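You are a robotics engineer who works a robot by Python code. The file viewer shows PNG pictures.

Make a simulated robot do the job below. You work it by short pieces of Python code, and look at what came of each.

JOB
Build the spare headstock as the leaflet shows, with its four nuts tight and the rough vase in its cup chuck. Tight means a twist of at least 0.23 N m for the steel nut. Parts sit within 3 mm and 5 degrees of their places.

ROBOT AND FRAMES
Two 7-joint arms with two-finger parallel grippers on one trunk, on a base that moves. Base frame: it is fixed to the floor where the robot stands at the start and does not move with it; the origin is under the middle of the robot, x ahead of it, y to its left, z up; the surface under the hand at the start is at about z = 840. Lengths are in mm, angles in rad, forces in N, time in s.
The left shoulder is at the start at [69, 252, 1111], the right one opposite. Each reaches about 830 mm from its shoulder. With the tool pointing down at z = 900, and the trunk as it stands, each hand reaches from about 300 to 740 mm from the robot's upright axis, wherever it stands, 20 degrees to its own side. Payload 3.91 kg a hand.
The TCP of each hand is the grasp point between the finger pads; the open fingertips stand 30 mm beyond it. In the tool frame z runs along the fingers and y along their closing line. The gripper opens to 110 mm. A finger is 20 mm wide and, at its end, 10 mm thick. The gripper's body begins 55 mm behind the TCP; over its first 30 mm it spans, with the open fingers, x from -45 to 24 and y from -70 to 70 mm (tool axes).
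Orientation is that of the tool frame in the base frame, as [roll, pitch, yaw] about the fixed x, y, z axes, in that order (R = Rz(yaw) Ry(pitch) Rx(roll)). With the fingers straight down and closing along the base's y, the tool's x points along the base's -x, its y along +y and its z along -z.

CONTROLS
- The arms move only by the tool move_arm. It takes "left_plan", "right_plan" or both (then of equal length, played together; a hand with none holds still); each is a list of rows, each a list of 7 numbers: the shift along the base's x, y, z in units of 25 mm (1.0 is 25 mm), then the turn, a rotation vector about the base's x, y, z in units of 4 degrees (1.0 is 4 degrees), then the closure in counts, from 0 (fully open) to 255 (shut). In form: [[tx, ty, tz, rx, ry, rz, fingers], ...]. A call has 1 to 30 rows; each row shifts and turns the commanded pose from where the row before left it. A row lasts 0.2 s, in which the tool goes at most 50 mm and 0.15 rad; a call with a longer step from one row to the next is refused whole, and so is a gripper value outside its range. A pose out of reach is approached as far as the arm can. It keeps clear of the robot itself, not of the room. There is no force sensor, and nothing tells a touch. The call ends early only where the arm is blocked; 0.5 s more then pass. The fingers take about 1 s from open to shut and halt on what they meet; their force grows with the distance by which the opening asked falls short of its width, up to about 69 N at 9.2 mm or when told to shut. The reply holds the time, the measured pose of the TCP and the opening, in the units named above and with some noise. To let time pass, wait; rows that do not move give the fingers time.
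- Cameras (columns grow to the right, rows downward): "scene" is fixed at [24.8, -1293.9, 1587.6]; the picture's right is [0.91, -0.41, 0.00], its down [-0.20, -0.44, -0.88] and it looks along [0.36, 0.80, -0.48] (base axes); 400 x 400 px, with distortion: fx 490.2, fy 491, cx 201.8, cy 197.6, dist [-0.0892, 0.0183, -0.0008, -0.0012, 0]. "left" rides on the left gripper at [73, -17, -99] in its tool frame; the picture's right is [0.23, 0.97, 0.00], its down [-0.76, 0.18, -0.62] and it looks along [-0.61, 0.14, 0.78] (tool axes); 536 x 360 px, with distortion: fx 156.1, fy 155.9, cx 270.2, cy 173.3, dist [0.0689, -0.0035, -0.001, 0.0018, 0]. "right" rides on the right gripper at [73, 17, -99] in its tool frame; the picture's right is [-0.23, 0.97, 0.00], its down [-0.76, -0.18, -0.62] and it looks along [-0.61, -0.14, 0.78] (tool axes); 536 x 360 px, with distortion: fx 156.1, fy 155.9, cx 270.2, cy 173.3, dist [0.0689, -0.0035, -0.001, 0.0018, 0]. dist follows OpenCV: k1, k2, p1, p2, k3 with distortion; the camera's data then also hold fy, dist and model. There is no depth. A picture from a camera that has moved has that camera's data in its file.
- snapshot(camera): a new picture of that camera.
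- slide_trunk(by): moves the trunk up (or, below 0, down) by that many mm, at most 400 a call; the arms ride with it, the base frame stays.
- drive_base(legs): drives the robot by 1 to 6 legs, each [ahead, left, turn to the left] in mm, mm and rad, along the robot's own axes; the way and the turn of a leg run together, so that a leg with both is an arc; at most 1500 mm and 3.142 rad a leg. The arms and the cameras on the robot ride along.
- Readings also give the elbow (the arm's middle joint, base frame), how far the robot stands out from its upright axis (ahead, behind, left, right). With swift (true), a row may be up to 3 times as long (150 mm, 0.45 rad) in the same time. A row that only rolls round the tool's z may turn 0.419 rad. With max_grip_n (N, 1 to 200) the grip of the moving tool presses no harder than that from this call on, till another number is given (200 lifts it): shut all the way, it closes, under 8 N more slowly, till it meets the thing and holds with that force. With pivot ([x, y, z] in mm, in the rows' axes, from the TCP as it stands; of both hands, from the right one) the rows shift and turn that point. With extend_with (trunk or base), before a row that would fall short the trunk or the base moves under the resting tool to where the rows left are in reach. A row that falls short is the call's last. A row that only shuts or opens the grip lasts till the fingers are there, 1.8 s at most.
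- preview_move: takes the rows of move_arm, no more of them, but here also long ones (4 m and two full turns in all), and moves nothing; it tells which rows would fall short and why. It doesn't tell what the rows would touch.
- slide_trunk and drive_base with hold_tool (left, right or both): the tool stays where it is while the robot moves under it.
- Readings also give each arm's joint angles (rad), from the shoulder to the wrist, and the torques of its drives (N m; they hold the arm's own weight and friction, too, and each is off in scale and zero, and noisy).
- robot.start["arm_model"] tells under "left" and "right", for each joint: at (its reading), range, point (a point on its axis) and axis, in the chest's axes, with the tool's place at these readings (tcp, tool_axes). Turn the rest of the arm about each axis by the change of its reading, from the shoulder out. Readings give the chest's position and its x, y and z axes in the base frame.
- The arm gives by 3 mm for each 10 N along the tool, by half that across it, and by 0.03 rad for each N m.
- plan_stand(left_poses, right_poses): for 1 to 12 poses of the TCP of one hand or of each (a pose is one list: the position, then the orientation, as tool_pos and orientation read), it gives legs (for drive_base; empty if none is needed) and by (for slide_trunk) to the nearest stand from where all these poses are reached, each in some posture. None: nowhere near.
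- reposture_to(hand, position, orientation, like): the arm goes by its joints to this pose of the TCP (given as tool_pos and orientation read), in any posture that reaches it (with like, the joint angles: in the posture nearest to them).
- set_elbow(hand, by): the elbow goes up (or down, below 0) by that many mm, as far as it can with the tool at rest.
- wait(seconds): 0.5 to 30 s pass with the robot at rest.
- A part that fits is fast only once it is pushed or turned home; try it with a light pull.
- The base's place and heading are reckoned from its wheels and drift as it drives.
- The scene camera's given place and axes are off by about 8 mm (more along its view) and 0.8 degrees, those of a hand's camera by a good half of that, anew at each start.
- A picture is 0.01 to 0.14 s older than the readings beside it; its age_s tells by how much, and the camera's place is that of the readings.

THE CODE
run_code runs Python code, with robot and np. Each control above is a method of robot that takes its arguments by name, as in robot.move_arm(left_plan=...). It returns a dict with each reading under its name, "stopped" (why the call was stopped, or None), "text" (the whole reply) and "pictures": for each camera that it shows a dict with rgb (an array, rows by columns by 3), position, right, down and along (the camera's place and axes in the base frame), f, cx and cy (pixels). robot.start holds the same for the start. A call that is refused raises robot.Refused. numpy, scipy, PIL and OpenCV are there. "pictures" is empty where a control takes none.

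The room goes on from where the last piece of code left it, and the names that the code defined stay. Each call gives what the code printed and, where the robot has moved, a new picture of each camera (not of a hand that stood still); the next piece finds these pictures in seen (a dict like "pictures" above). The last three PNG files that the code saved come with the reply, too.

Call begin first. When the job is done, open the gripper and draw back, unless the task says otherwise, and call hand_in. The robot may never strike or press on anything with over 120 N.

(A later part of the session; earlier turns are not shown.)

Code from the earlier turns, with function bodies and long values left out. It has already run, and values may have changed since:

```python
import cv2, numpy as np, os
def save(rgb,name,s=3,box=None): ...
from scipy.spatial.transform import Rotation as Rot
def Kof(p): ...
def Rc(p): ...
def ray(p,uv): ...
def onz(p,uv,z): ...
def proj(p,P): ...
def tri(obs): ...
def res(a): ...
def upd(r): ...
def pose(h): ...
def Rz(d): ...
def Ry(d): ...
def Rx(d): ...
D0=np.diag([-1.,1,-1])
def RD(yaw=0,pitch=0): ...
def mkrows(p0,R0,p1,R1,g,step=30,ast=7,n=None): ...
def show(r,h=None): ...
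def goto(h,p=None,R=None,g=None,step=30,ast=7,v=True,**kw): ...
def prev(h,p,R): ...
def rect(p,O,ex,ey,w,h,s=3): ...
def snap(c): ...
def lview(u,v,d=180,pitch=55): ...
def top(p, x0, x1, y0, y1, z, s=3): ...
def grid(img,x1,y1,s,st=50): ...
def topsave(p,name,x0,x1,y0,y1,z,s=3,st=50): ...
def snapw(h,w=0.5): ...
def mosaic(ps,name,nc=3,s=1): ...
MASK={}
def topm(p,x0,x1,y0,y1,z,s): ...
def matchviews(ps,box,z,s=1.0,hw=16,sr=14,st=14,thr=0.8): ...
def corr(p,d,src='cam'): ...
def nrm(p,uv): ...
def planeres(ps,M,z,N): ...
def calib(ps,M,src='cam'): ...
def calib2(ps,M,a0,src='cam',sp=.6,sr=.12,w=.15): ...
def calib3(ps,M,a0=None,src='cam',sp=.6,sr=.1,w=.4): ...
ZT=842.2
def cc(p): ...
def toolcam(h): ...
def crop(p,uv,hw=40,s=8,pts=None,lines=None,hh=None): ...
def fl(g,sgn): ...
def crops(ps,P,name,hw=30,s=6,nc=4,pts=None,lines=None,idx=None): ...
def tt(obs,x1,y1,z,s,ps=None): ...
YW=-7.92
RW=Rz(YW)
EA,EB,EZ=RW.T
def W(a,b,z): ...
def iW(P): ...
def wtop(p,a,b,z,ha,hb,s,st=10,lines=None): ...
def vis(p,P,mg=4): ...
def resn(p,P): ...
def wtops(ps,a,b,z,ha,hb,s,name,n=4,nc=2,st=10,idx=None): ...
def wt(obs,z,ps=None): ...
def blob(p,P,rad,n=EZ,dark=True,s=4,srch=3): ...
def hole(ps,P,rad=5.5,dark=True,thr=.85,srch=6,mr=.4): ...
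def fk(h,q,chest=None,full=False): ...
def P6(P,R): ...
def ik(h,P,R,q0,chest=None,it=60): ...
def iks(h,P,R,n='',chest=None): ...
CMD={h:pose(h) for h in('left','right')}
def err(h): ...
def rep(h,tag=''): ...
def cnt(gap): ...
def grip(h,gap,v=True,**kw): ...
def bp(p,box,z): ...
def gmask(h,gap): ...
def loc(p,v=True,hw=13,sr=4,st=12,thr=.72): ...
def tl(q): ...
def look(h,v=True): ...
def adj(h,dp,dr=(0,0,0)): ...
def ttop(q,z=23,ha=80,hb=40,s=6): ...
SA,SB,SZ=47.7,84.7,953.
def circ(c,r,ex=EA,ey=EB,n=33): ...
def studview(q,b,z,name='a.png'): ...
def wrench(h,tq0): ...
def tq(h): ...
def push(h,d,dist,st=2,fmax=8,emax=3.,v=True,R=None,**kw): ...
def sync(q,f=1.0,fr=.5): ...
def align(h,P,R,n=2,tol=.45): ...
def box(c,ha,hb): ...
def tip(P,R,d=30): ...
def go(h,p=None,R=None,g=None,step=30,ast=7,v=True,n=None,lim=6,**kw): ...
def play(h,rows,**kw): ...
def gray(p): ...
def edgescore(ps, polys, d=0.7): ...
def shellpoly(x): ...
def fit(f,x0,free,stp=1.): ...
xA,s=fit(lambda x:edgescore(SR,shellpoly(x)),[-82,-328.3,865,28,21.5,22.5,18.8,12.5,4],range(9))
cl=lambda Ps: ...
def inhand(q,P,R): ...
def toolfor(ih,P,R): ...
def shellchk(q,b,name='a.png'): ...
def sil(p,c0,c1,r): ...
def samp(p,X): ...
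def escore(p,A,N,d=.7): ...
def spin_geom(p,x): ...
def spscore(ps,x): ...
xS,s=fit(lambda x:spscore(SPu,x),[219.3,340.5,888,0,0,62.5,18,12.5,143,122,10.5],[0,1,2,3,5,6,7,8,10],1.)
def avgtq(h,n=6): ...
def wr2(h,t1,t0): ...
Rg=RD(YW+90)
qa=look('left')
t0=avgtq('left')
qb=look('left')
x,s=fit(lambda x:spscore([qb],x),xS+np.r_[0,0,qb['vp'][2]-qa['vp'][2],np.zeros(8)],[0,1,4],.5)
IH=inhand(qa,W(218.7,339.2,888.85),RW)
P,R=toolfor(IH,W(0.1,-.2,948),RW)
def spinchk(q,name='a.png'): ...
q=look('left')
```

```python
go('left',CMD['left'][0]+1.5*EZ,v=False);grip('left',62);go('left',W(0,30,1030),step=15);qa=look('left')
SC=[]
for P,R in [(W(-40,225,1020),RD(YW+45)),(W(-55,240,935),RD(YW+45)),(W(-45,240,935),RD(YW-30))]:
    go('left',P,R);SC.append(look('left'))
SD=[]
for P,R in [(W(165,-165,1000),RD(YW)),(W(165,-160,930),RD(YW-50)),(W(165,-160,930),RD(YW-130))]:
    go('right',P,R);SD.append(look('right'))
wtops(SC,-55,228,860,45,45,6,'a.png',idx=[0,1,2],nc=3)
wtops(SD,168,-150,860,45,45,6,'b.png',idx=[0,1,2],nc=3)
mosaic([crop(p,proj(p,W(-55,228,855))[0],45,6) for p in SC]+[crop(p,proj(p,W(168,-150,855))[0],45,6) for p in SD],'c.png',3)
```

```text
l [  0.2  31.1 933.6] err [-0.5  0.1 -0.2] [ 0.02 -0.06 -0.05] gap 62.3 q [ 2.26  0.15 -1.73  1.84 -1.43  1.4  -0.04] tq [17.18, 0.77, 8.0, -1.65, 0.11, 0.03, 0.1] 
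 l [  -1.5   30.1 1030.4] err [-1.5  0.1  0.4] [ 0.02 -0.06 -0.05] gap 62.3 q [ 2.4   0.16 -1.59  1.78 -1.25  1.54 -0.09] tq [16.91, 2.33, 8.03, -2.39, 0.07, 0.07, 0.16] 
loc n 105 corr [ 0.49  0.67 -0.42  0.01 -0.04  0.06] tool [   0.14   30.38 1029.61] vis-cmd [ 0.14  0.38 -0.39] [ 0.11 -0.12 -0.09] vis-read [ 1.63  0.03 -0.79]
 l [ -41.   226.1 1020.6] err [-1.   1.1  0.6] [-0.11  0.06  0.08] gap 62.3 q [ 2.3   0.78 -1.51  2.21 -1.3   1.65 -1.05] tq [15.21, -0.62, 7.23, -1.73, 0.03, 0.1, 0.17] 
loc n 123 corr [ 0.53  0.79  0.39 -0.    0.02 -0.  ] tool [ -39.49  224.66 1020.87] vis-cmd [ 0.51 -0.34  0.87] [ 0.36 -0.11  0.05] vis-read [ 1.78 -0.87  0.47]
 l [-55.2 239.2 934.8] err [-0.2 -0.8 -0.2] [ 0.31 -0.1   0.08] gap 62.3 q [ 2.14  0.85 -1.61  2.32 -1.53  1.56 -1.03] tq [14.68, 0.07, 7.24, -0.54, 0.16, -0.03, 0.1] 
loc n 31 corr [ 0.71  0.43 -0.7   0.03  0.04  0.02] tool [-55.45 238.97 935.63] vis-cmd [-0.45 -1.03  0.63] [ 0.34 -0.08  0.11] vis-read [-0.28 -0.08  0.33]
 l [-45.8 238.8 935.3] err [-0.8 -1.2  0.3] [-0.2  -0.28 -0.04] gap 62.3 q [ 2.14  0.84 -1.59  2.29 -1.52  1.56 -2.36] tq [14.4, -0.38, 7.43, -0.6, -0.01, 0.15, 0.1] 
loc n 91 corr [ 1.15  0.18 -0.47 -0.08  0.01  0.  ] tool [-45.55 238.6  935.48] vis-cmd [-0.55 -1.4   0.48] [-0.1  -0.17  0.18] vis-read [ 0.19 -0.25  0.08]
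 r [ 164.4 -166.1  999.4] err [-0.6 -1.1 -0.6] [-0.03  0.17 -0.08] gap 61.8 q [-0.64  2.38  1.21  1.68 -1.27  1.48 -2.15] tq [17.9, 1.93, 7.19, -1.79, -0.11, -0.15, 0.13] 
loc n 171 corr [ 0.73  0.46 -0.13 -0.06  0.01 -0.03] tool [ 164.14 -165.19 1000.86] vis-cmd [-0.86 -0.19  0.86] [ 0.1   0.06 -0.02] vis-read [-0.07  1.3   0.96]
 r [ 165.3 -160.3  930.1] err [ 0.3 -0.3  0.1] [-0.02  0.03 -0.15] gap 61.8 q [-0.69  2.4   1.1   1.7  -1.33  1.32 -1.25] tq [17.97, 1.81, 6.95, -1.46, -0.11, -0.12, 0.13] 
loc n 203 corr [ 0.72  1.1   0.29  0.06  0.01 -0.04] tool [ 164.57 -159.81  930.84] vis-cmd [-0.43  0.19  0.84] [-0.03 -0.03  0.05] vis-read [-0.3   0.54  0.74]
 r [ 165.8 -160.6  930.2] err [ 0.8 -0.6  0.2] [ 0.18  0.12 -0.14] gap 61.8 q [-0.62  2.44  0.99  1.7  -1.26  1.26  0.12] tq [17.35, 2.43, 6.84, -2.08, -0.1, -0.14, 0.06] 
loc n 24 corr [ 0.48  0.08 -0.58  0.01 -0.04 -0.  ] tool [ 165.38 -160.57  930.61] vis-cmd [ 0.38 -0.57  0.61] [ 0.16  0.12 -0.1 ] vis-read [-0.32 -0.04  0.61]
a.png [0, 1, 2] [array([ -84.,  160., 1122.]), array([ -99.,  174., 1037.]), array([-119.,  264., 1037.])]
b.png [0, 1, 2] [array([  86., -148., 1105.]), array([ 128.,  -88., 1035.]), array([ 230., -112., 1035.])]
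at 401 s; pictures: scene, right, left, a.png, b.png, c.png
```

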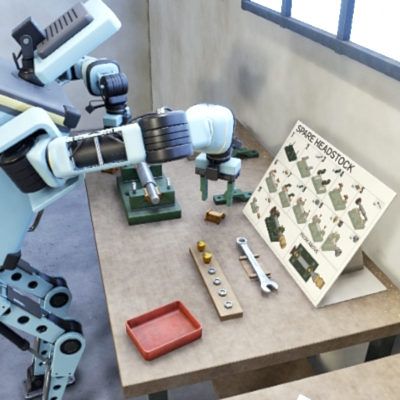

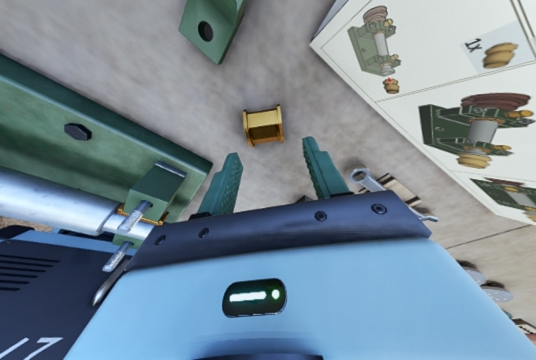

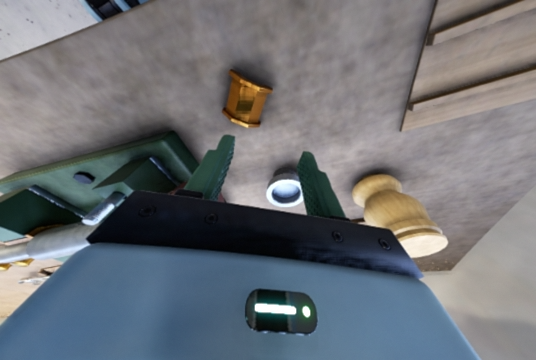

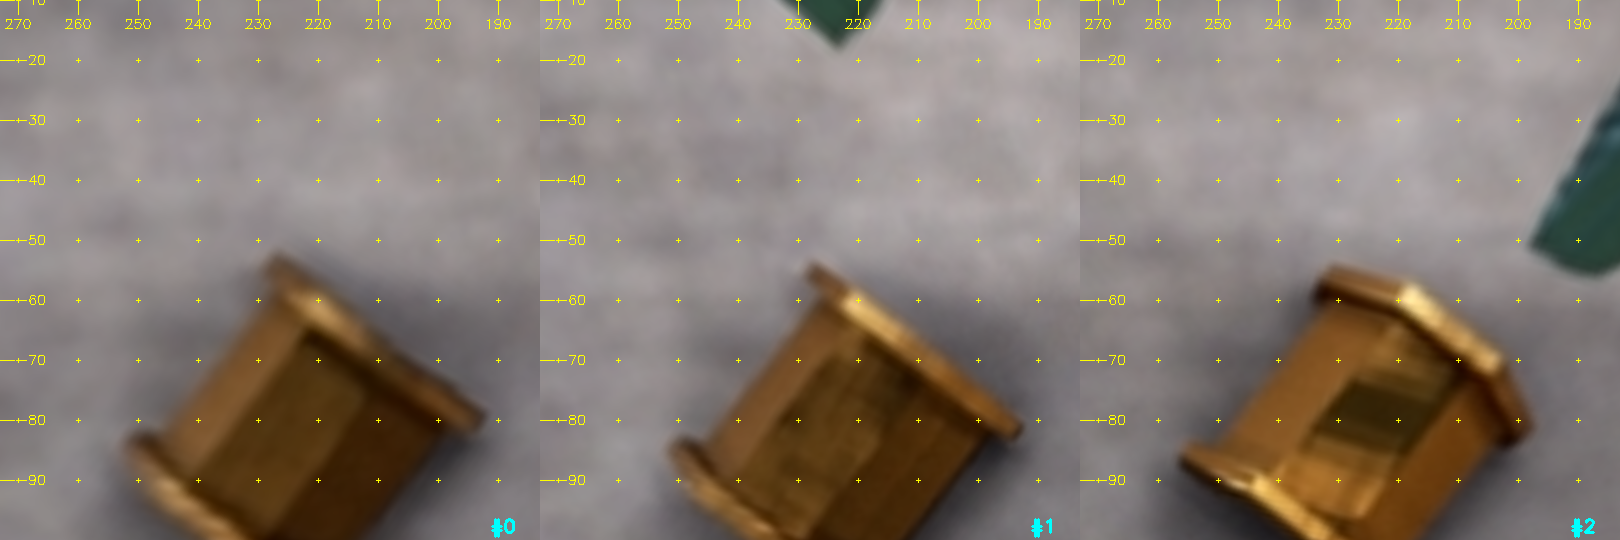

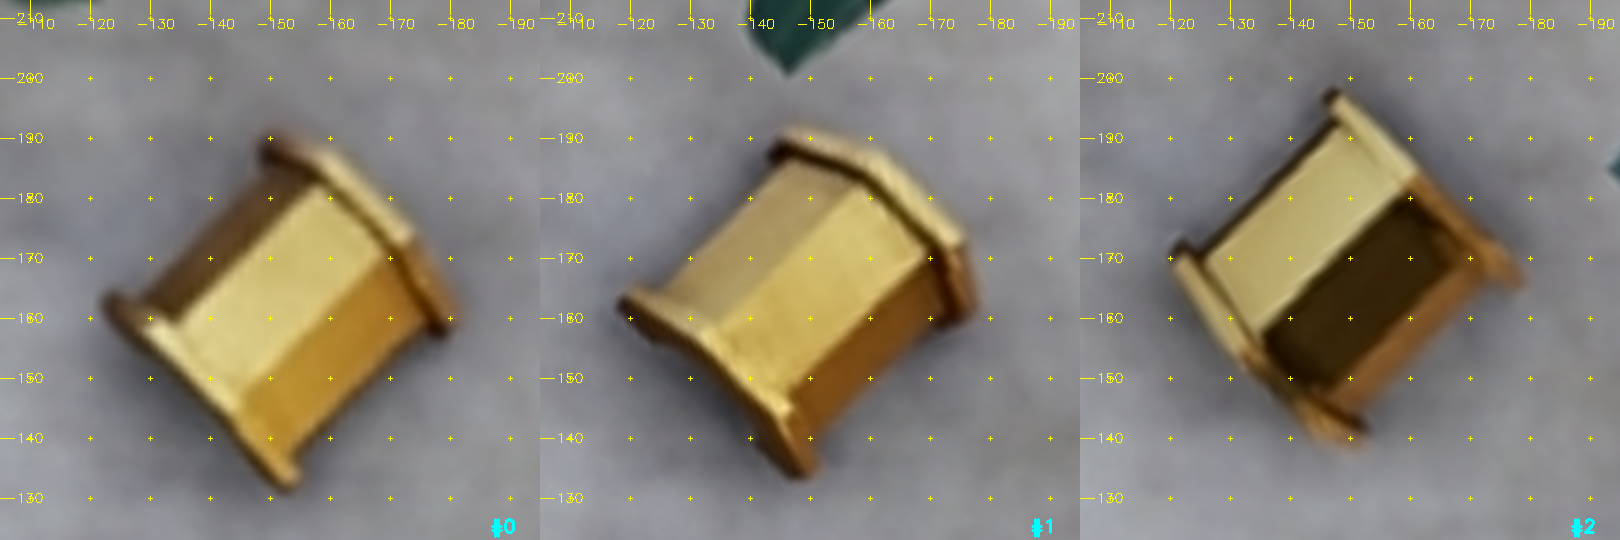

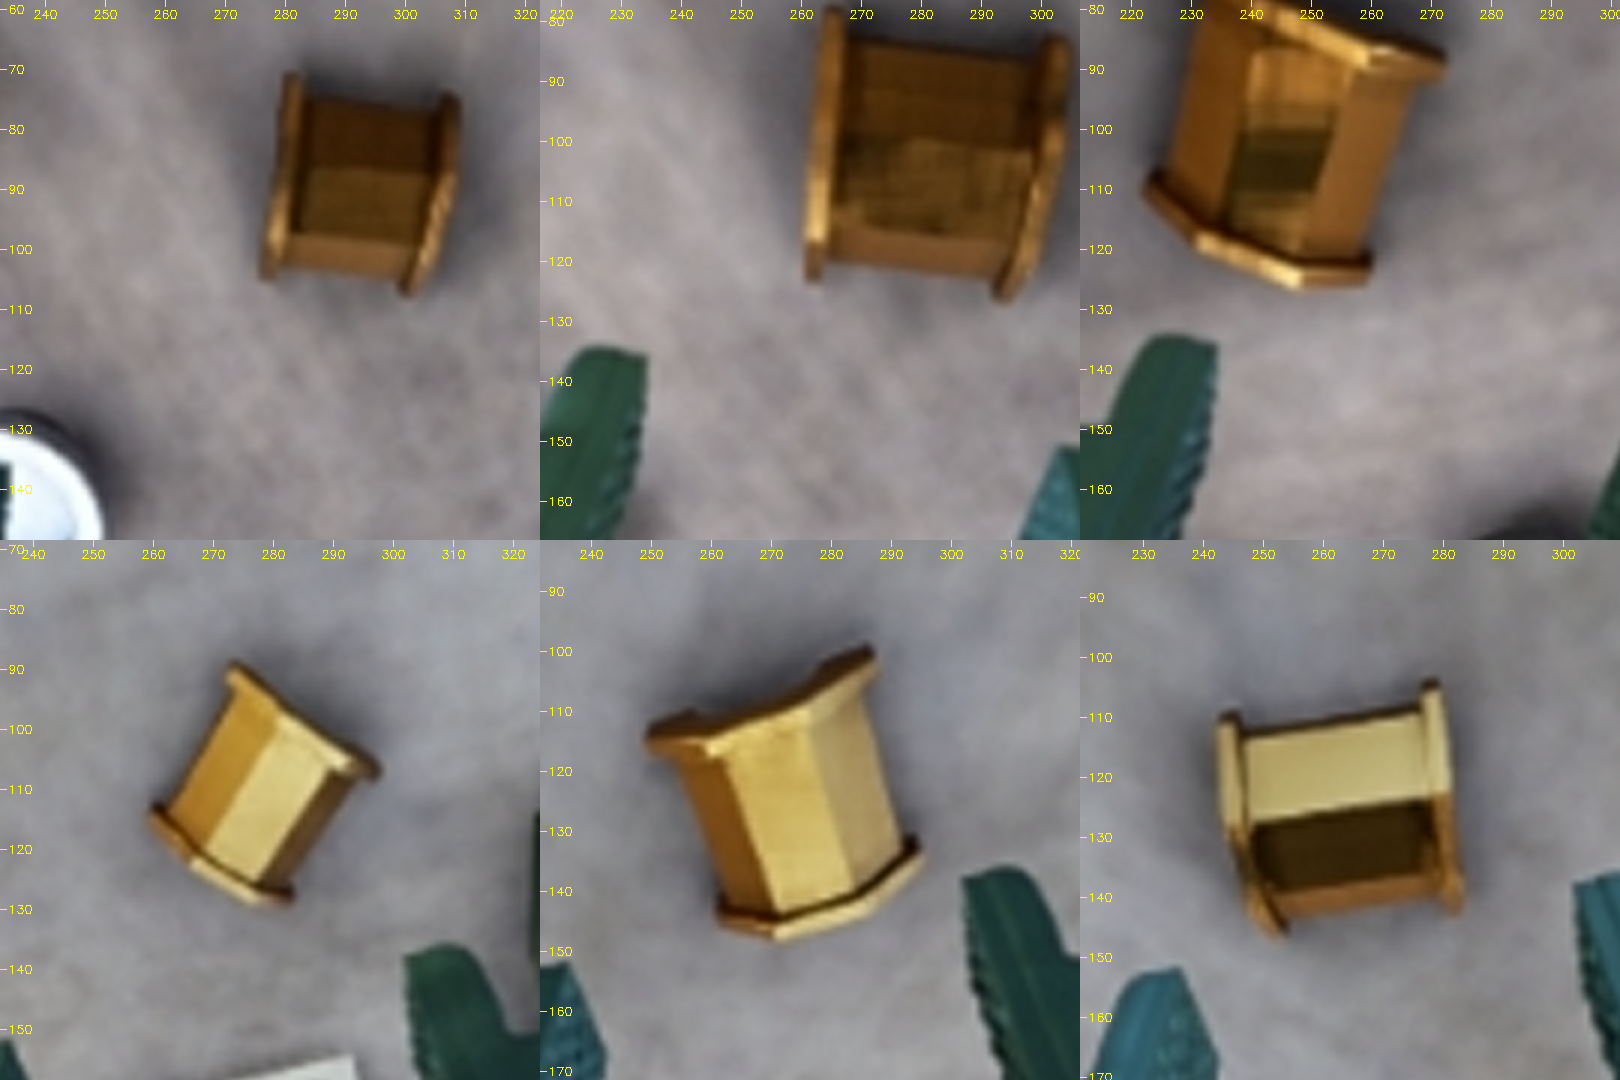

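```python
def octp(r):
    t=r*.4142;return np.array([[-r,0],[-r,t],[-t,r],[t,r],[r,t],[r,0]])
def ushell(x):
    a,b,z,yaw=x[:4];R=RW@Rz(yaw);c=W(a,b,z);out=[]
    for l0,l1,r in((-21.3,-17.9,22.5),(-17.9,17.9,18.9),(17.9,21.3,22.5)):
        o=octp(r);out.append(c+np.vstack([np.c_[np.full(6,l),o] for l in(l0,l1)])@R.T)
    return out
def orange(p):
    if 'or' not in p:
        im=p['rgb'].astype(np.float32);p['or']=np.clip(((im[...,0]-im[...,2])/(im.sum(2)+60)-.06)/.07,0,1)
    return p['or']
def silscore(ps,hulls,feat,c,hw=45,s=4,mask=None):
    tot=0
    for p in ps:
        u0,v0=np.clip(np.round(proj(p,c)[0]).astype(int)-hw,0,[536-2*hw,360-2*hw])
        m=np.zeros((2*hw*s,2*hw*s),np.uint8)
        for H in hulls:
            uv=((proj(p,H)-[u0,v0]+.5)*s-.5)*16
            cv2.fillConvexPoly(m,cv2.convexHull(uv.astype(np.int32)),255,cv2.LINE_AA,4)
        m=cv2.resize(m,None,fx=1/s,fy=1/s,interpolation=cv2.INTER_AREA)/255.
        w=p.get('mask',MASK[p['hand']])[v0:v0+2*hw,u0:u0+2*hw]>0
        tot-=(((m-feat(p)[v0:v0+2*hw,u0:u0+2*hw])**2)*w).sum()
    return tot/len(ps)
def uslines(x):
    L=[]
    for H in ushell(x): L+=[H[:6],H[6:]]+[H[[i,i+6]] for i in range(6)]
    return L
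def fitus(ps,x0,free=(0,1,3)):
    c=W(*x0[:3])+10*EZ
    x,s=fit(lambda x:silscore(ps,ushell(x),orange,c),x0,free,1.5);print('ushell',x,s);return x
xC=fitus(SC,[-83,224,ZT,-38]);xD=fitus(SD,[164,-150,ZT,-46])
mosaic([crop(p,proj(p,W(*xC[:3])+10*EZ)[0],35,7,lines=uslines(xC)) for p in SC]+[crop(p,proj(p,W(*xD[:3])+10*EZ)[0],35,7,lines=uslines(xD)) for p in SD],'c.png',3)
```

```text
ushell [-81.76 224.78 842.2  -38.4 ] -47.03902062990593
ushell [ 164.3  -152.08  842.2   -44.65] -38.17183480619136
at 401 s; pictures: c.png
```

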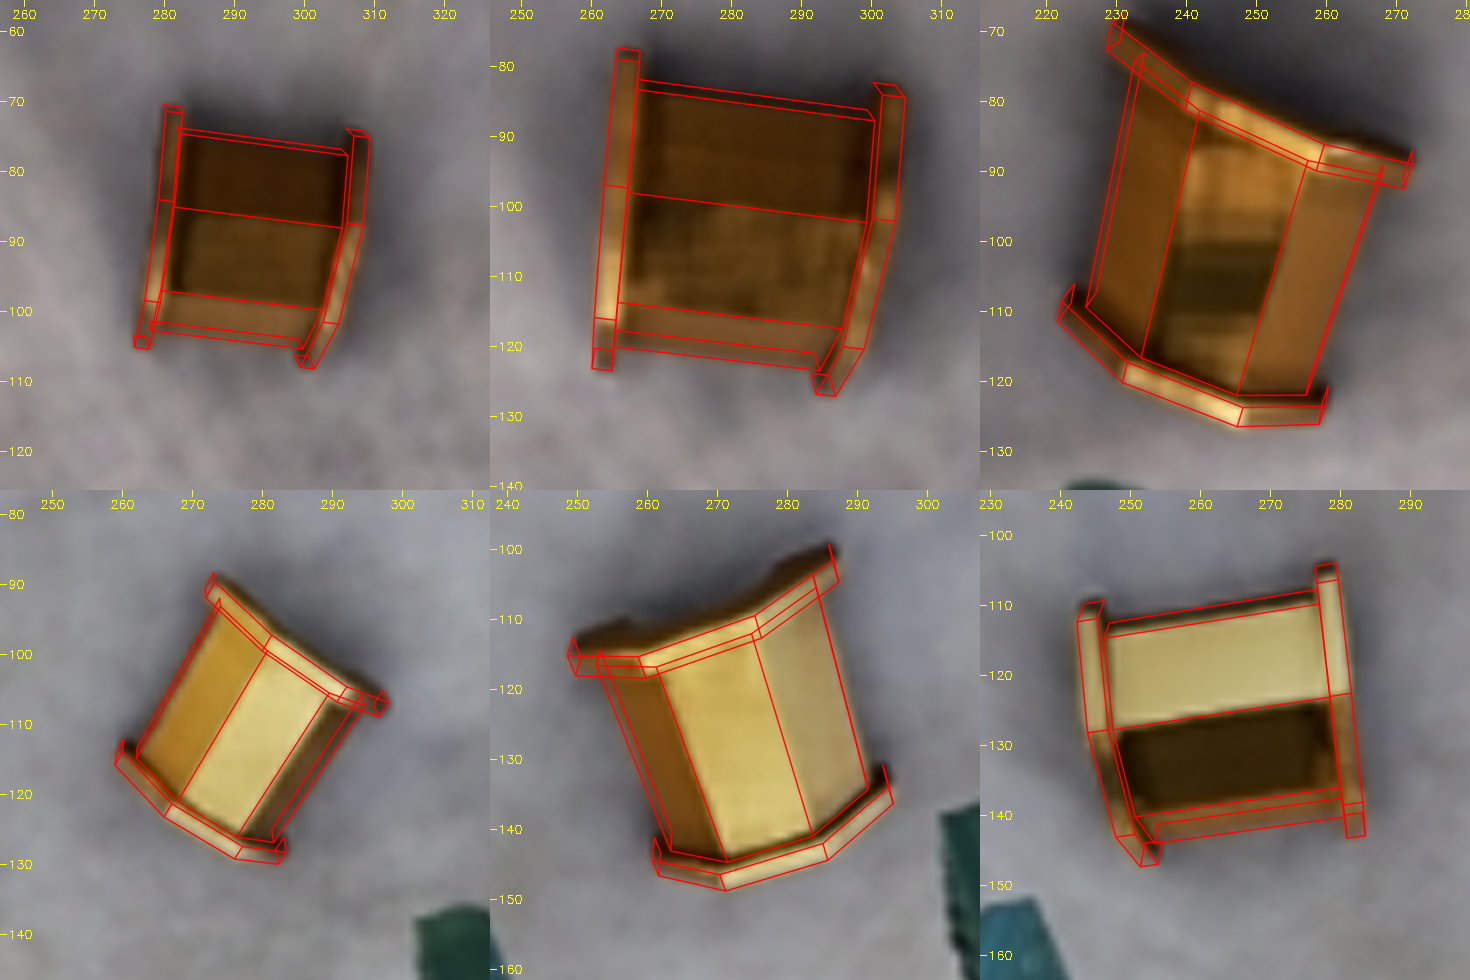

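```python
def pickus(h,x,yaw):
    Rg=RD(YW+yaw);c=W(x[0],x[1],0)
    go(h,c+935*EZ,Rg,g=cnt(56))
    q=align(h,c+900*EZ,Rg,1,.5);x=fitus([q],x)
    go(h,c+878*EZ,step=8,v=False);push(h,-EZ,4.8,1.6,fmax=4,emax=2.5);qa=look(h)
    go(h,g=255,max_grip_n=30);go(h,c+890*EZ,step=6,v=False);go(h,c+940*EZ,step=15);qb=look(h)
    x0=x.copy();x0[2]+=qb['vp'][2]-qa['vp'][2];qb['mask']=gmask(h,qb['gap']+4)
    xh=fitus([qb],x0)
    mosaic([crop(qa,proj(qa,W(*x[:3])+10*EZ)[0],45,7,lines=uslines(x)),crop(qb,proj(qb,W(*xh[:3])+10*EZ)[0],45,7,lines=uslines(xh))],'a.png',2)
    ih=inhand(qb,W(*xh[:3]),RW@Rz(xh[3]));print('in hand',ih[0],'before',inhand(qa,W(*x[:3]),RW)[0],xh[3]-yaw);return ih,qa,qb
IH,qa,qb=pickus('left',xC,xC[3])
```

```text
l [-83.8 224.  936.8] err [-2.  -0.8  1.8] [-0.01 -0.43 -0.18] gap 56.5 q [ 2.15  0.84 -1.57  2.42 -1.51  1.57 -2.37] tq [13.17, 0.2, 6.86, -0.54, 0.21, 0.06, 0.16] 
loc n 59 corr [ 0.31 -0.52 -0.17 -0.07  0.04  0.05] tool [-82.78 224.11 899.91] vis-cmd [-1.02 -0.67 -0.09] [-0.05 -0.21  0.01] vis-read [-0.69 -0.9  -0.49]
loc n 33 corr [ 0.99 -0.74  1.23 -0.02 -0.08 -0.04] tool [-81.64 225.14 899.49] vis-cmd [ 0.12  0.36 -0.51] [-0.08 -0.35 -0.02] vis-read [ 0.46  0.04 -0.31]
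ushell [-81.2  224.6  842.2  -38.01] -100.58456117442738
  [-81.8 224.8 876.4] err [0.8 0.3 1.5] [-0.  -0.4 -0.1] F [0. 0. 0.] M [0. 0. 0.]
  [-81.8 224.8 874.8] err [-0.1  1.9 -0.1] [-0.  -0.4 -0.1] F [-2.8  2.5 -0.3] M [-0.52 -0.6  -0.02]
  [-81.8 224.8 873.2] err [0.9 1.  1.7] [-0.1 -0.4 -0.1] F [-1.9  3.  -1. ] M [-0.62 -0.41 -0.02]
loc n 32 corr [-0.73  0.73  0.33 -0.03 -0.01  0.06] tool [-81.03 225.11 874.04] vis-cmd [0.73 0.32 0.84] [-0.07 -0.31 -0.03] vis-read [-0.15 -0.67 -0.86]
 l [-82.5 224.4 873.5] err [-0.8 -0.3  0.3] [-0.07  0.06 -0.07] gap 37.4 q [ 2.05  0.83 -1.69  2.4  -1.69  1.49 -2.37] tq [13.54, 0.92, 6.79, 0.37, 0.24, -0.04, 0.06] 
 l [-81.3 223.9 941.7] err [ 0.4 -0.9  1.7] [-0.07  0.06 -0.07] gap 37.4 q [ 2.14  0.83 -1.57  2.4  -1.5   1.57 -2.38] tq [13.69, 0.05, 6.97, -1.39, 0.14, 0.05, 0.14] 
loc n 83 corr [ 0.96 -0.74 -0.28 -0.08 -0.04  0.07] tool [-81.26 224.71 940.28] vis-cmd [ 0.5  -0.08  0.28] [0.03 0.02 0.03] vis-read [ 0.08  0.71 -1.02]
ushell [-79.51 225.45 908.44 -37.64] -190.71091206125232
in hand [-0.93  1.66 31.84] before [-0.03 -0.58 31.83] 0.7541746419821962
at 411 s; pictures: scene, left, a.png
```

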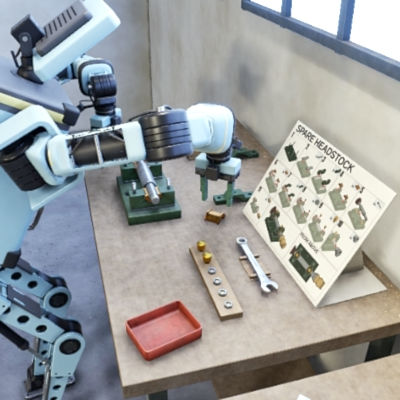

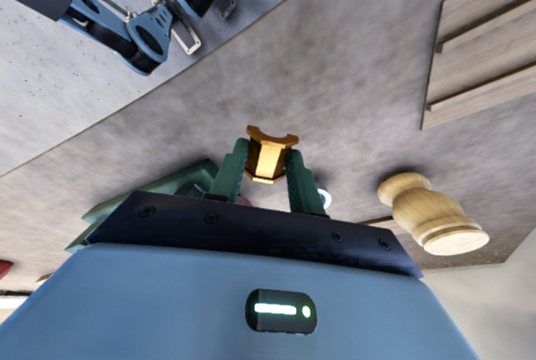

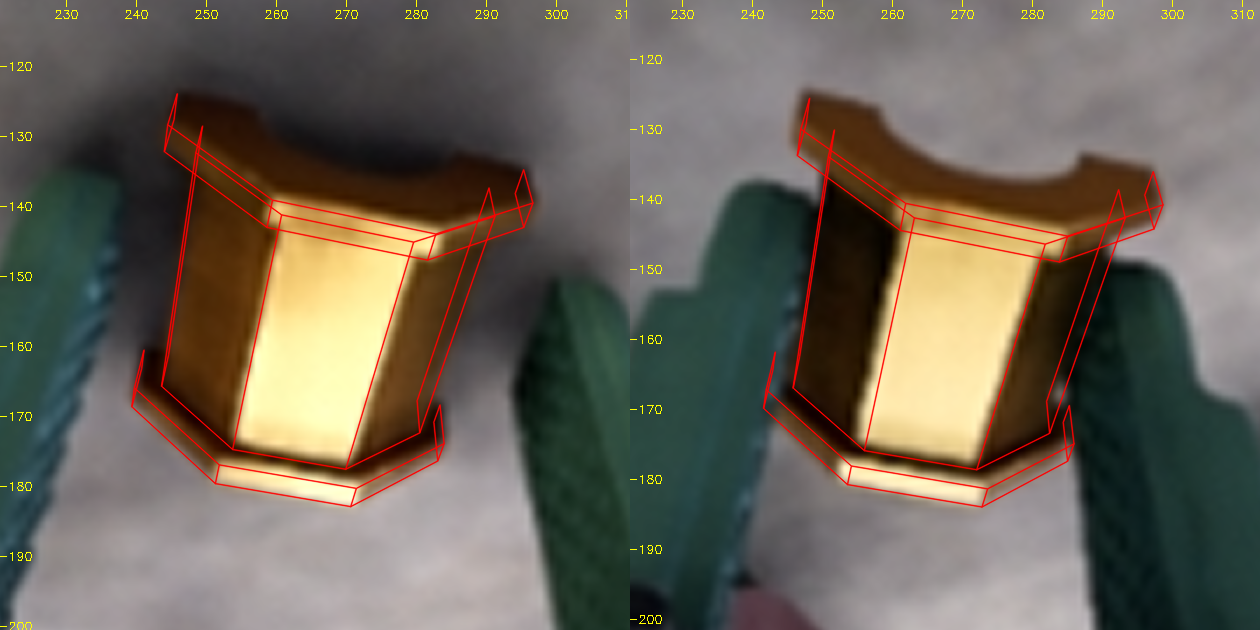

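```python
IH=(np.array([0,.8,31.8]),D0.copy())
go('left',*toolfor(IH,W(-81,225,990),RW@Rz(-38)))
go('left',*toolfor(IH,W(0,85.4,990),RW@Rz(90)))
q=align('left',*toolfor(IH,W(0,85.4,945),RW@Rz(90)),1,.4)
def uschk(q,b,name='a.png'):
    P=iW(q['vp']+q['vR']@IH[0]);R=RW.T@q['vR']@IH[1];x=np.r_[P,np.degrees(np.arctan2(R[1,0],R[0,0]))];print('upper shell',x)
    x1=xA.copy();x1[:4]=0,b,921.3,90
    save(crop(q,proj(q,W(0,b,930))[0],70,7,lines=uslines(x)+cl(shellpoly(x1))+[circ(W(a,np.sign(b)*SB,SZ),4) for a in(SA,-SA)]),name,1);return x
x=uschk(q,85.4)
```

```text
l [ -80.9  225.3 1022.9] err [0.6 0.9 1.1] [ 0.03 -0.02 -0.07] gap 37.4 q [ 2.31  0.82 -1.44  2.35 -1.25  1.67 -2.39] tq [14.21, -1.27, 7.01, -2.52, 0.18, 0.11, 0.2] 
 l [   1.8   85.6 1021.9] err [1.  0.2 0.1] [0.17 0.03 0.06] gap 37.4 q [ 2.49  0.32 -1.7   1.9  -1.2   1.46 -0.17] tq [17.31, 2.16, 8.22, -2.49, -0.02, -0.09, 0.12] 
loc n 139 corr [ 0.67  0.43  0.72 -0.05 -0.11  0.08] tool [  1.92  86.59 976.94] vis-cmd [1.12 1.19 0.14] [ 0.1  -0.03  0.02] vis-read [ 1.44  0.03 -1.06]
loc n 137 corr [ 0.56  1.11 -0.21 -0.02 -0.04  0.04] tool [  1.48  85.65 977.54] vis-cmd [0.68 0.25 0.74] [ 0.07 -0.08 -0.02] vis-read [ 0.71  1.16 -0.46]
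upper shell [  0.73  85.68 945.74  89.98]
at 419 s; pictures: scene, left, a.png
```

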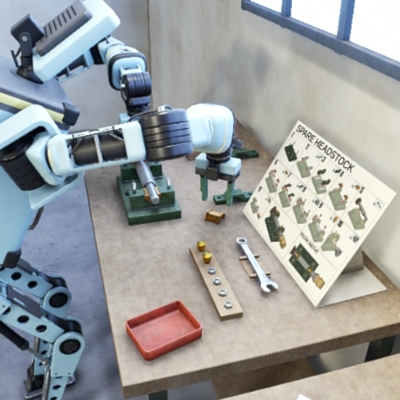

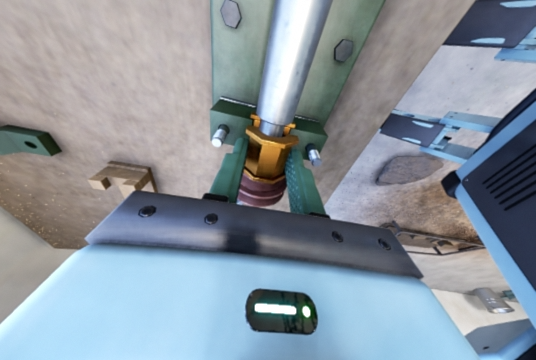

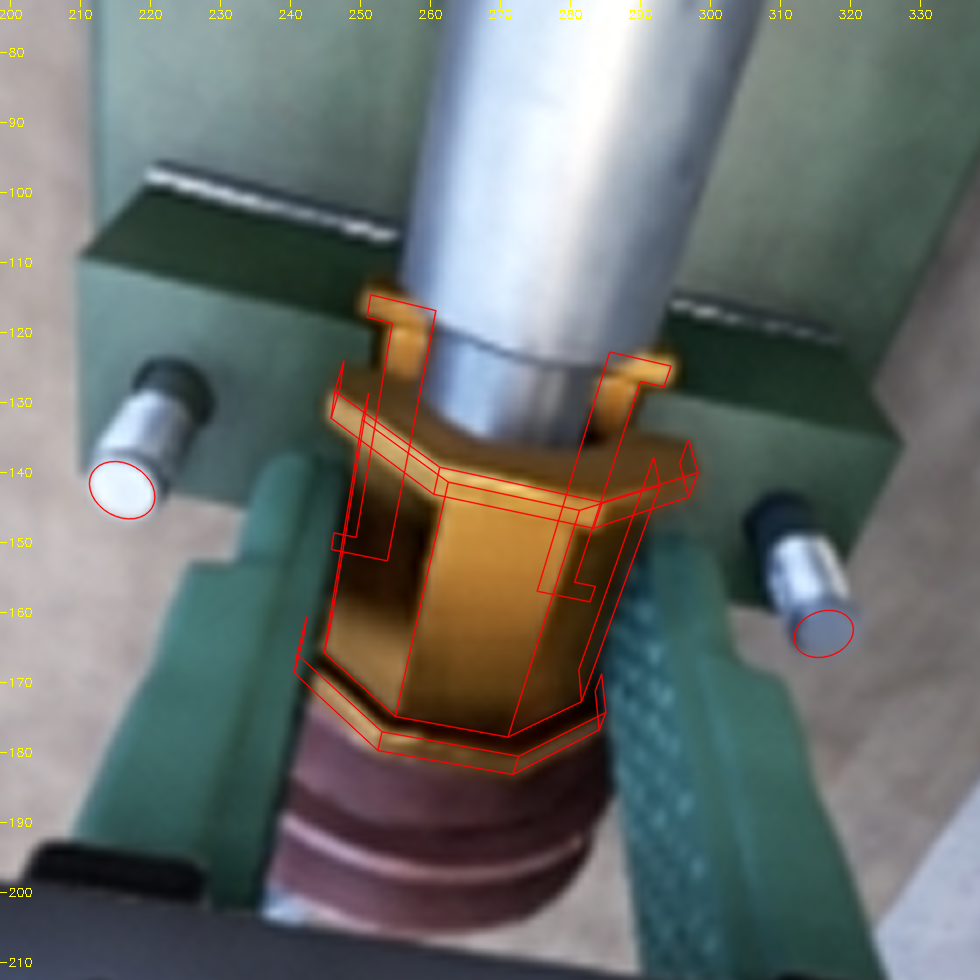

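```python
go('left',CMD['left'][0]-.6*EA-.3*EB,v=False)
push('left',-EZ,18,6,fmax=5,emax=3,v=False);push('left',-EZ,9,1.5,fmax=5,emax=3)
q=look('left');x=uschk(q,85.4,'b.png')
if x[2]<922.7:
    go('left',CMD['left'][0]+1.5*EZ,v=False);grip('left',46);go('left',CMD['left'][0]+80*EZ,step=12)
    q=look('left');save(crop(q,proj(q,W(0,85.4,930))[0],50,8,lines=uslines([0,85.4,921.3,90])),'c.png',1)
    go('left',W(150,280,1050),RD(YW+45))
    IH,qa,qb=pickus('right',xD,xD[3])
```

```text
[  0.2  85.1 957.3] err [-0.5 -0.4  1.7] [0.2 0.  0. ] F [0. 0. 0.] M [0. 0. 0.]
  [  0.2  85.1 955.8] err [0.5 0.2 0.4] [0.2 0.  0. ] F [ 0.9  0.  -0.1] M [0.03 0.2  0.03]
  [  0.2  85.1 954.3] err [-1.5  1.6 -0.1] [0.2 0.  0. ] F [ 0.7  0.3 -0.6] M [-0.07  0.12  0.07]
  [  0.2  85.1 952.8] err [-0.2 -0.3 -0.3] [0.2 0.  0. ] F [ 0.3 -0.1 -1.5] M [ 0.07 -0.16  0.11]
  [  0.2  85.1 951.3] err [-0.3 -0.3  1.1] [ 0.2  0.  -0.1] F [ 0.4 -0.3  3.7] M [0.21 0.14 0.13]
  [  0.2  85.1 949.8] err [-0.3 -0.3  2.6] [0.1 0.  0. ] F [-1.6  1.6  8.7] M [-0.11 -0.11  0.08]
  contact
loc n 114 corr [ 1.16  0.49  0.8  -0.05 -0.07 -0.06] tool [  0.81  85.59 953.17] vis-cmd [0.61 0.49 3.37] [-0.01 -0.07 -0.  ] vis-read [0.89 0.82 0.77]
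upper shell [  0.05  85.59 921.37  90.  ]
 l [  0.5  85.5 953.1] err [0.3 0.4 1.8] [0.06 0.03 0.  ] gap 45.8 q [ 2.37  0.3  -1.79  1.95 -1.35  1.35 -0.12] tq [17.16, 0.97, 7.94, -1.71, 0.11, -0.02, 0.12] 
 l [  -0.3   85.2 1031.9] err [-0.5  0.1  0.6] [0.06 0.03 0.  ] gap 45.8 q [ 2.49  0.32 -1.68  1.9  -1.19  1.47 -0.17] tq [16.5, 1.06, 7.79, -3.23, 0.16, 0.11, 0.1] 
loc n 126 corr [ 0.04  0.09 -0.91 -0.03 -0.1   0.03] tool [   0.46   85.83 1031.57] vis-cmd [0.26 0.73 0.27] [-0.09 -0.02 -0.01] vis-read [ 0.71  0.58 -0.53]
 l [ 149.2  281.1 1050.7] err [-0.8  1.1  0.7] [0.06 0.39 0.02] gap 45.8 q [ 2.37  0.55 -1.66  1.38 -1.33  1.69 -1.66] tq [20.61, -0.01, 7.87, -1.8, 0.04, -0.08, 0.16] 
 r [ 164.3 -154.7  934.7] err [-0.  -2.6 -0.3] [0.06 0.02 0.17] gap 55.7 q [-0.71  2.42  1.1   1.7  -1.33  1.32 -1.34] tq [18.44, 1.2, 7.05, -1.28, 0.01, -0.05, 0.06] 
loc n 164 corr [ 0.26 -1.1   0.2   0.05  0.04  0.02] tool [ 163.85 -152.78  900.88] vis-cmd [-0.44 -0.7   0.88] [-0.04 -0.05  0.02] vis-read [-1.08  0.79  1.28]
loc n 158 corr [ 0.97  0.07  0.43 -0.    0.05  0.05] tool [ 164.21 -151.84  899.89] vis-cmd [-0.09  0.24 -0.11] [-0.03 -0.04  0.01] vis-read [-0.36  0.57  1.39]
ushell [ 164.56 -152.29  842.2   -44.84] -99.18204540785194
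  [ 164.3 -152.1  876.4] err [-0.7 -1.   0.2] [-0.  -0.1 -0.1] F [0. 0. 0.] M [0. 0. 0.]
  [ 164.3 -152.1  874.8] err [ 1.4 -0.1  0.8] [-0.  -0.1 -0.1] F [-0.9 -1.7  4.2] M [ 0.27 -0.13 -0.06]
  contact
loc n 116 corr [ 0.34 -0.22  0.25  0.05  0.    0.02] tool [ 164.79 -151.4   875.08] vis-cmd [0.49 0.68 0.28] [-0.02 -0.    0.04] vis-read [-0.86  0.76 -0.32]
 r [ 165.6 -152.1  875.3] err [1.3 0.  0.5] [-0.02 -0.06 -0.06] gap 37.9 q [-0.77  2.44  1.05  1.7  -1.39  1.22 -1.32] tq [18.16, 1.74, 6.88, -1.4, -0.03, -0.03, 0.1] 
 r [ 163.8 -154.1  940.3] err [-0.5 -2.   0.3] [-0.02 -0.06 -0.06] gap 37.6 q [-0.65  2.43  1.07  1.71 -1.29  1.32 -1.34] tq [18.66, 1.84, 7.35, -1.97, 0.06, 0.01, 0.07] 
loc n 207 corr [ 0.53 -0.91  0.77 -0.05  0.07 -0.07] tool [ 163.83 -152.6   940.31] vis-cmd [-0.47 -0.51  0.31] [-0.03  0.01 -0.03] vis-read [-0.07  1.52  0.21]
ushell [ 163.96 -153.02  907.43  -44.36] -218.01873881439144
in hand [-0.38 -0.19 32.87] before [-0.45 -0.79 32.88] 0.2845456966562381
at 442 s; pictures: scene, right, left, b.png, c.png, a.png
```

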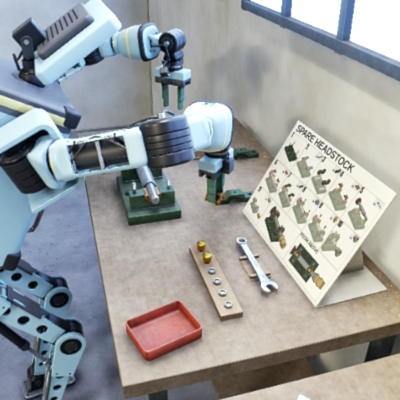

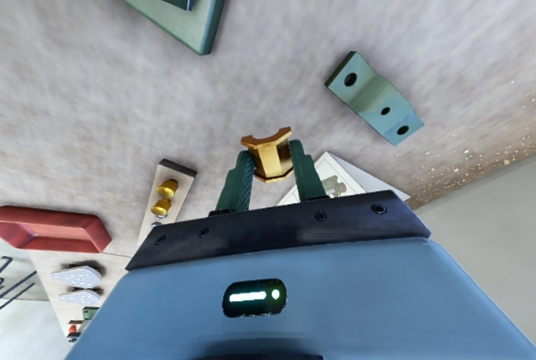

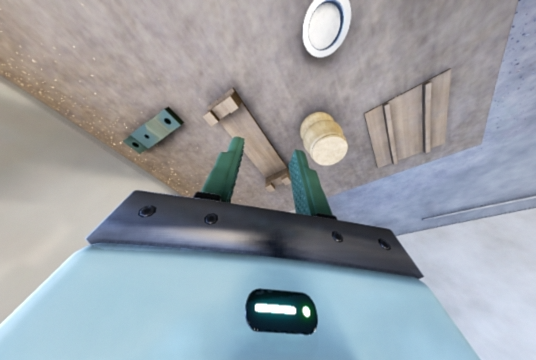

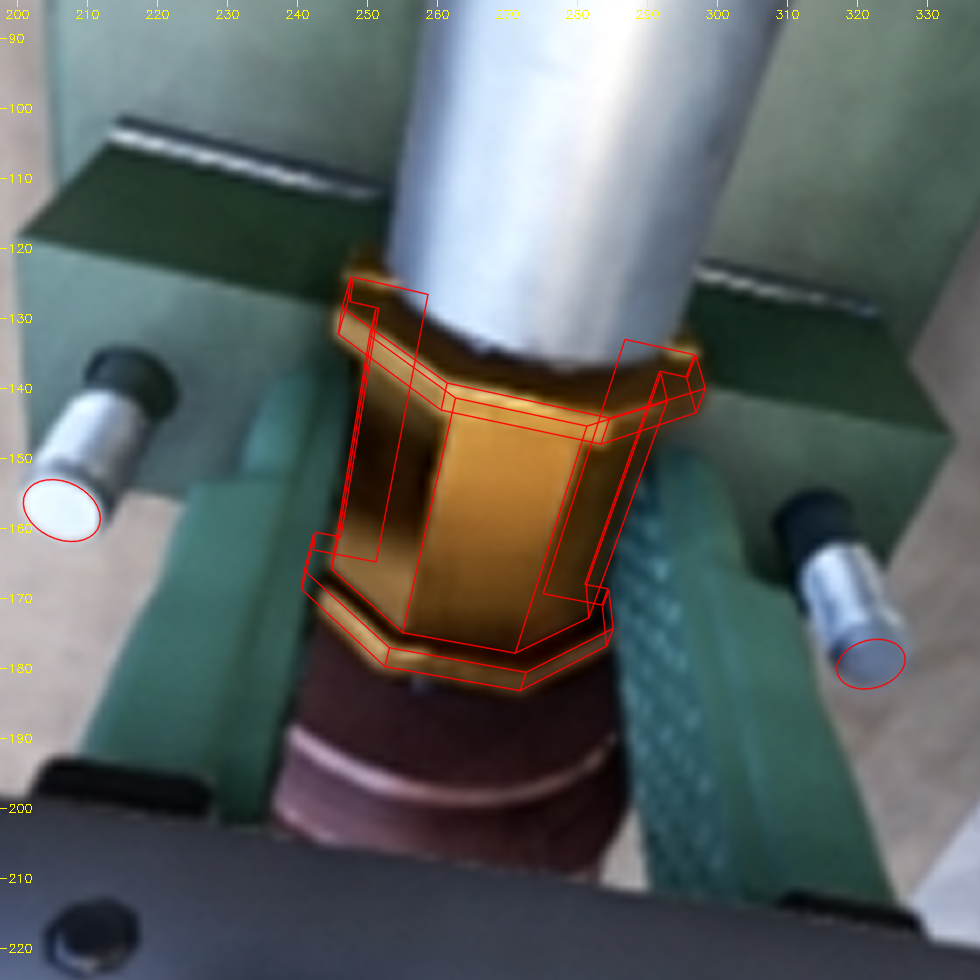

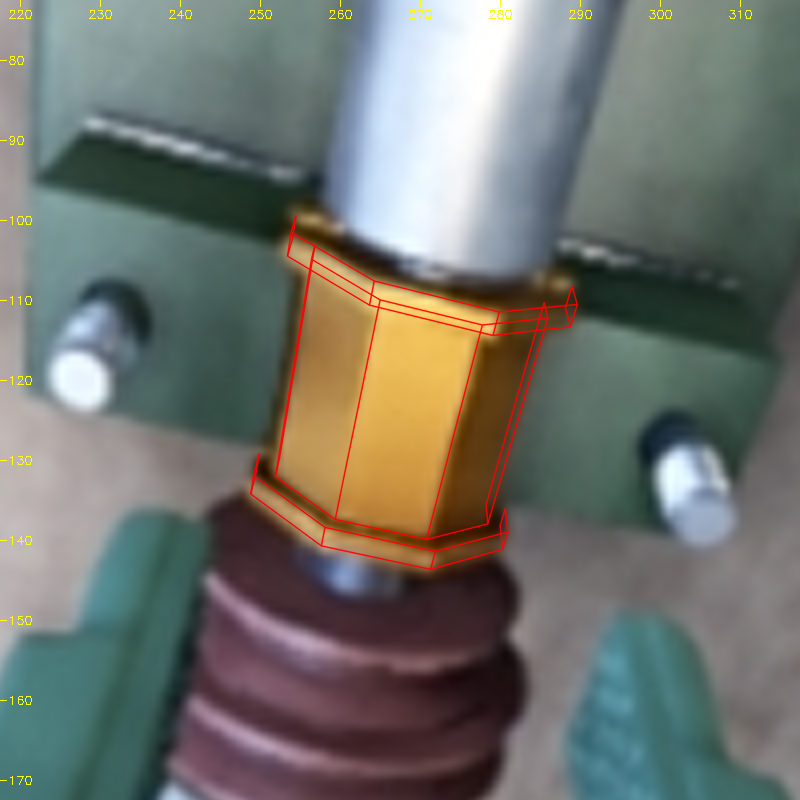

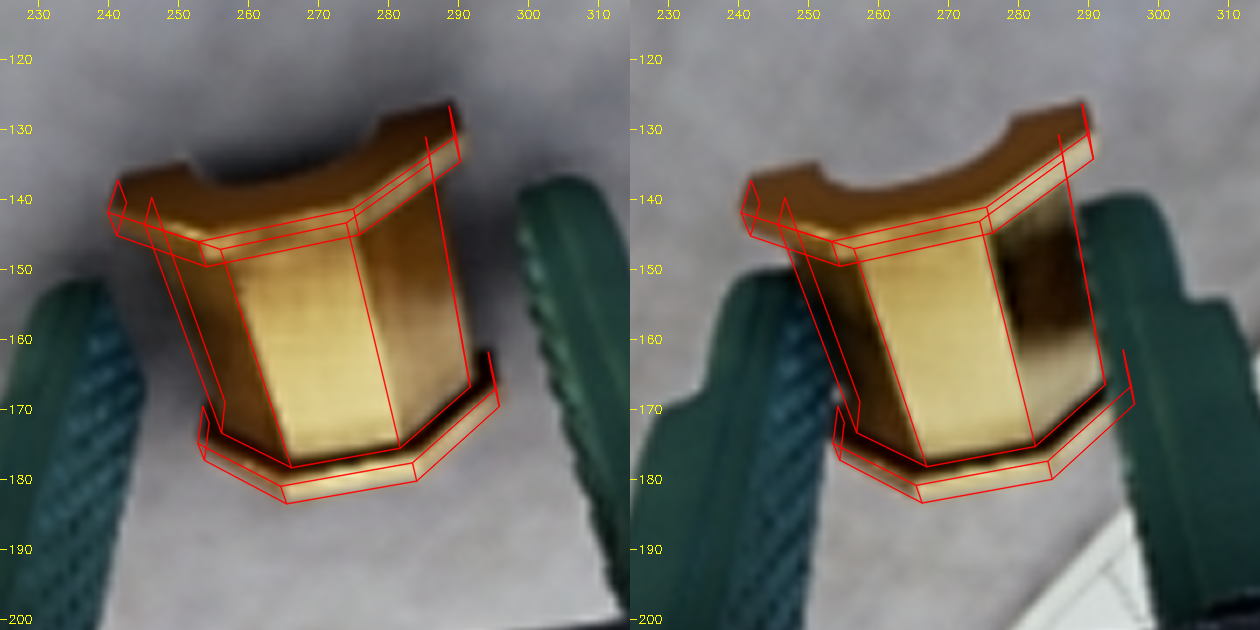

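```python
IH=(np.array([-.4,-.1,32.9]),D0.copy())
go('right',*toolfor(IH,W(160,-150,990),RW@Rz(-45)))
go('right',*toolfor(IH,W(0,-85.7,990),RW@Rz(-90)))
q=align('right',*toolfor(IH,W(0,-85.7,945),RW@Rz(-90)),1,.4)
x=uschk(q,-85.7)
go('right',CMD['right'][0]-x[0]*EA+(-85.7-x[1])*EB,v=False)
push('right',-EZ,18,6,fmax=6,emax=3,v=False);push('right',-EZ,10,1.5,fmax=6,emax=3)
q=look('right');x=uschk(q,-85.7,'b.png')
```

```text
r [ 159.9 -151.4 1023.5] err [ 0.1 -1.8  0.6] [-0.02 -0.06  0.29] gap 37.6 q [-0.53  2.43  1.14  1.67 -1.18  1.47 -1.37] tq [17.63, 2.92, 7.28, -2.73, -0.11, -0.05, 0.05] 
 r [  -1.4  -87.2 1022.5] err [-1.5 -1.9 -0.4] [-0.23  0.15  0.25] gap 37.6 q [-0.33  2.48  1.13  2.2  -1.08  1.3  -0.1 ] tq [13.78, 0.96, 5.81, -3.24, -0.06, -0.18, 0.06] 
loc n 54 corr [ 0.58 -0.62 -0.32 -0.02 -0.04 -0.02] tool [  0.74 -85.03 978.2 ] vis-cmd [0.64 0.27 0.3 ] [-0.17  0.04  0.29] vis-read [-1.08  0.67  1.  ]
loc n 49 corr [ 1.   -1.01  0.4  -0.08 -0.07  0.04] tool [  1.12 -86.13 977.99] vis-cmd [ 1.02 -0.83  0.09] [-0.12  0.15 -0.24] vis-read [-0.02  0.47 -0.51]
upper shell [  0.93 -86.6  945.09 -90.24]
  [ -0.8 -84.4 958.4] err [-0.3 -2.6 -1.8] [-0.1  0.1 -0.2] F [0. 0. 0.] M [0. 0. 0.]
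  [ -0.8 -84.4 956.9] err [-0.1 -0.1 -0.8] [-0.1  0.1 -0.2] F [ 0.5 -2.1  0.7] M [ 0.41 -0.02  0.02]
  [ -0.8 -84.4 955.4] err [ 0.7 -1.2  0.9] [-0.1  0.1 -0.2] F [ 0.5 -1.4  1.4] M [ 0.27 -0.07 -0.  ]
  [ -0.8 -84.4 953.9] err [ 1.2 -0.3  0.4] [-0.1  0.1 -0.2] F [-0.3 -0.7  1.3] M [ 0.14 -0.23 -0.03]
  [ -0.8 -84.4 952.4] err [ 1.2 -0.3  1.9] [-0.1 -0.  -0.2] F [ 3.8 -3.2  6.9] M [0.28 0.31 0.13]
  contact
loc n 40 corr [-0.1  -0.32  1.18 -0.01 -0.02 -0.01] tool [ -0.5  -84.91 954.13] vis-cmd [ 0.33 -0.51  1.73] [-0.22 -0.08 -0.16] vis-read [-0.76 -0.31 -0.17]
upper shell [ -0.55 -85.43 921.23 -90.16]
at 453 s; pictures: scene, right, a.png, b.png
```

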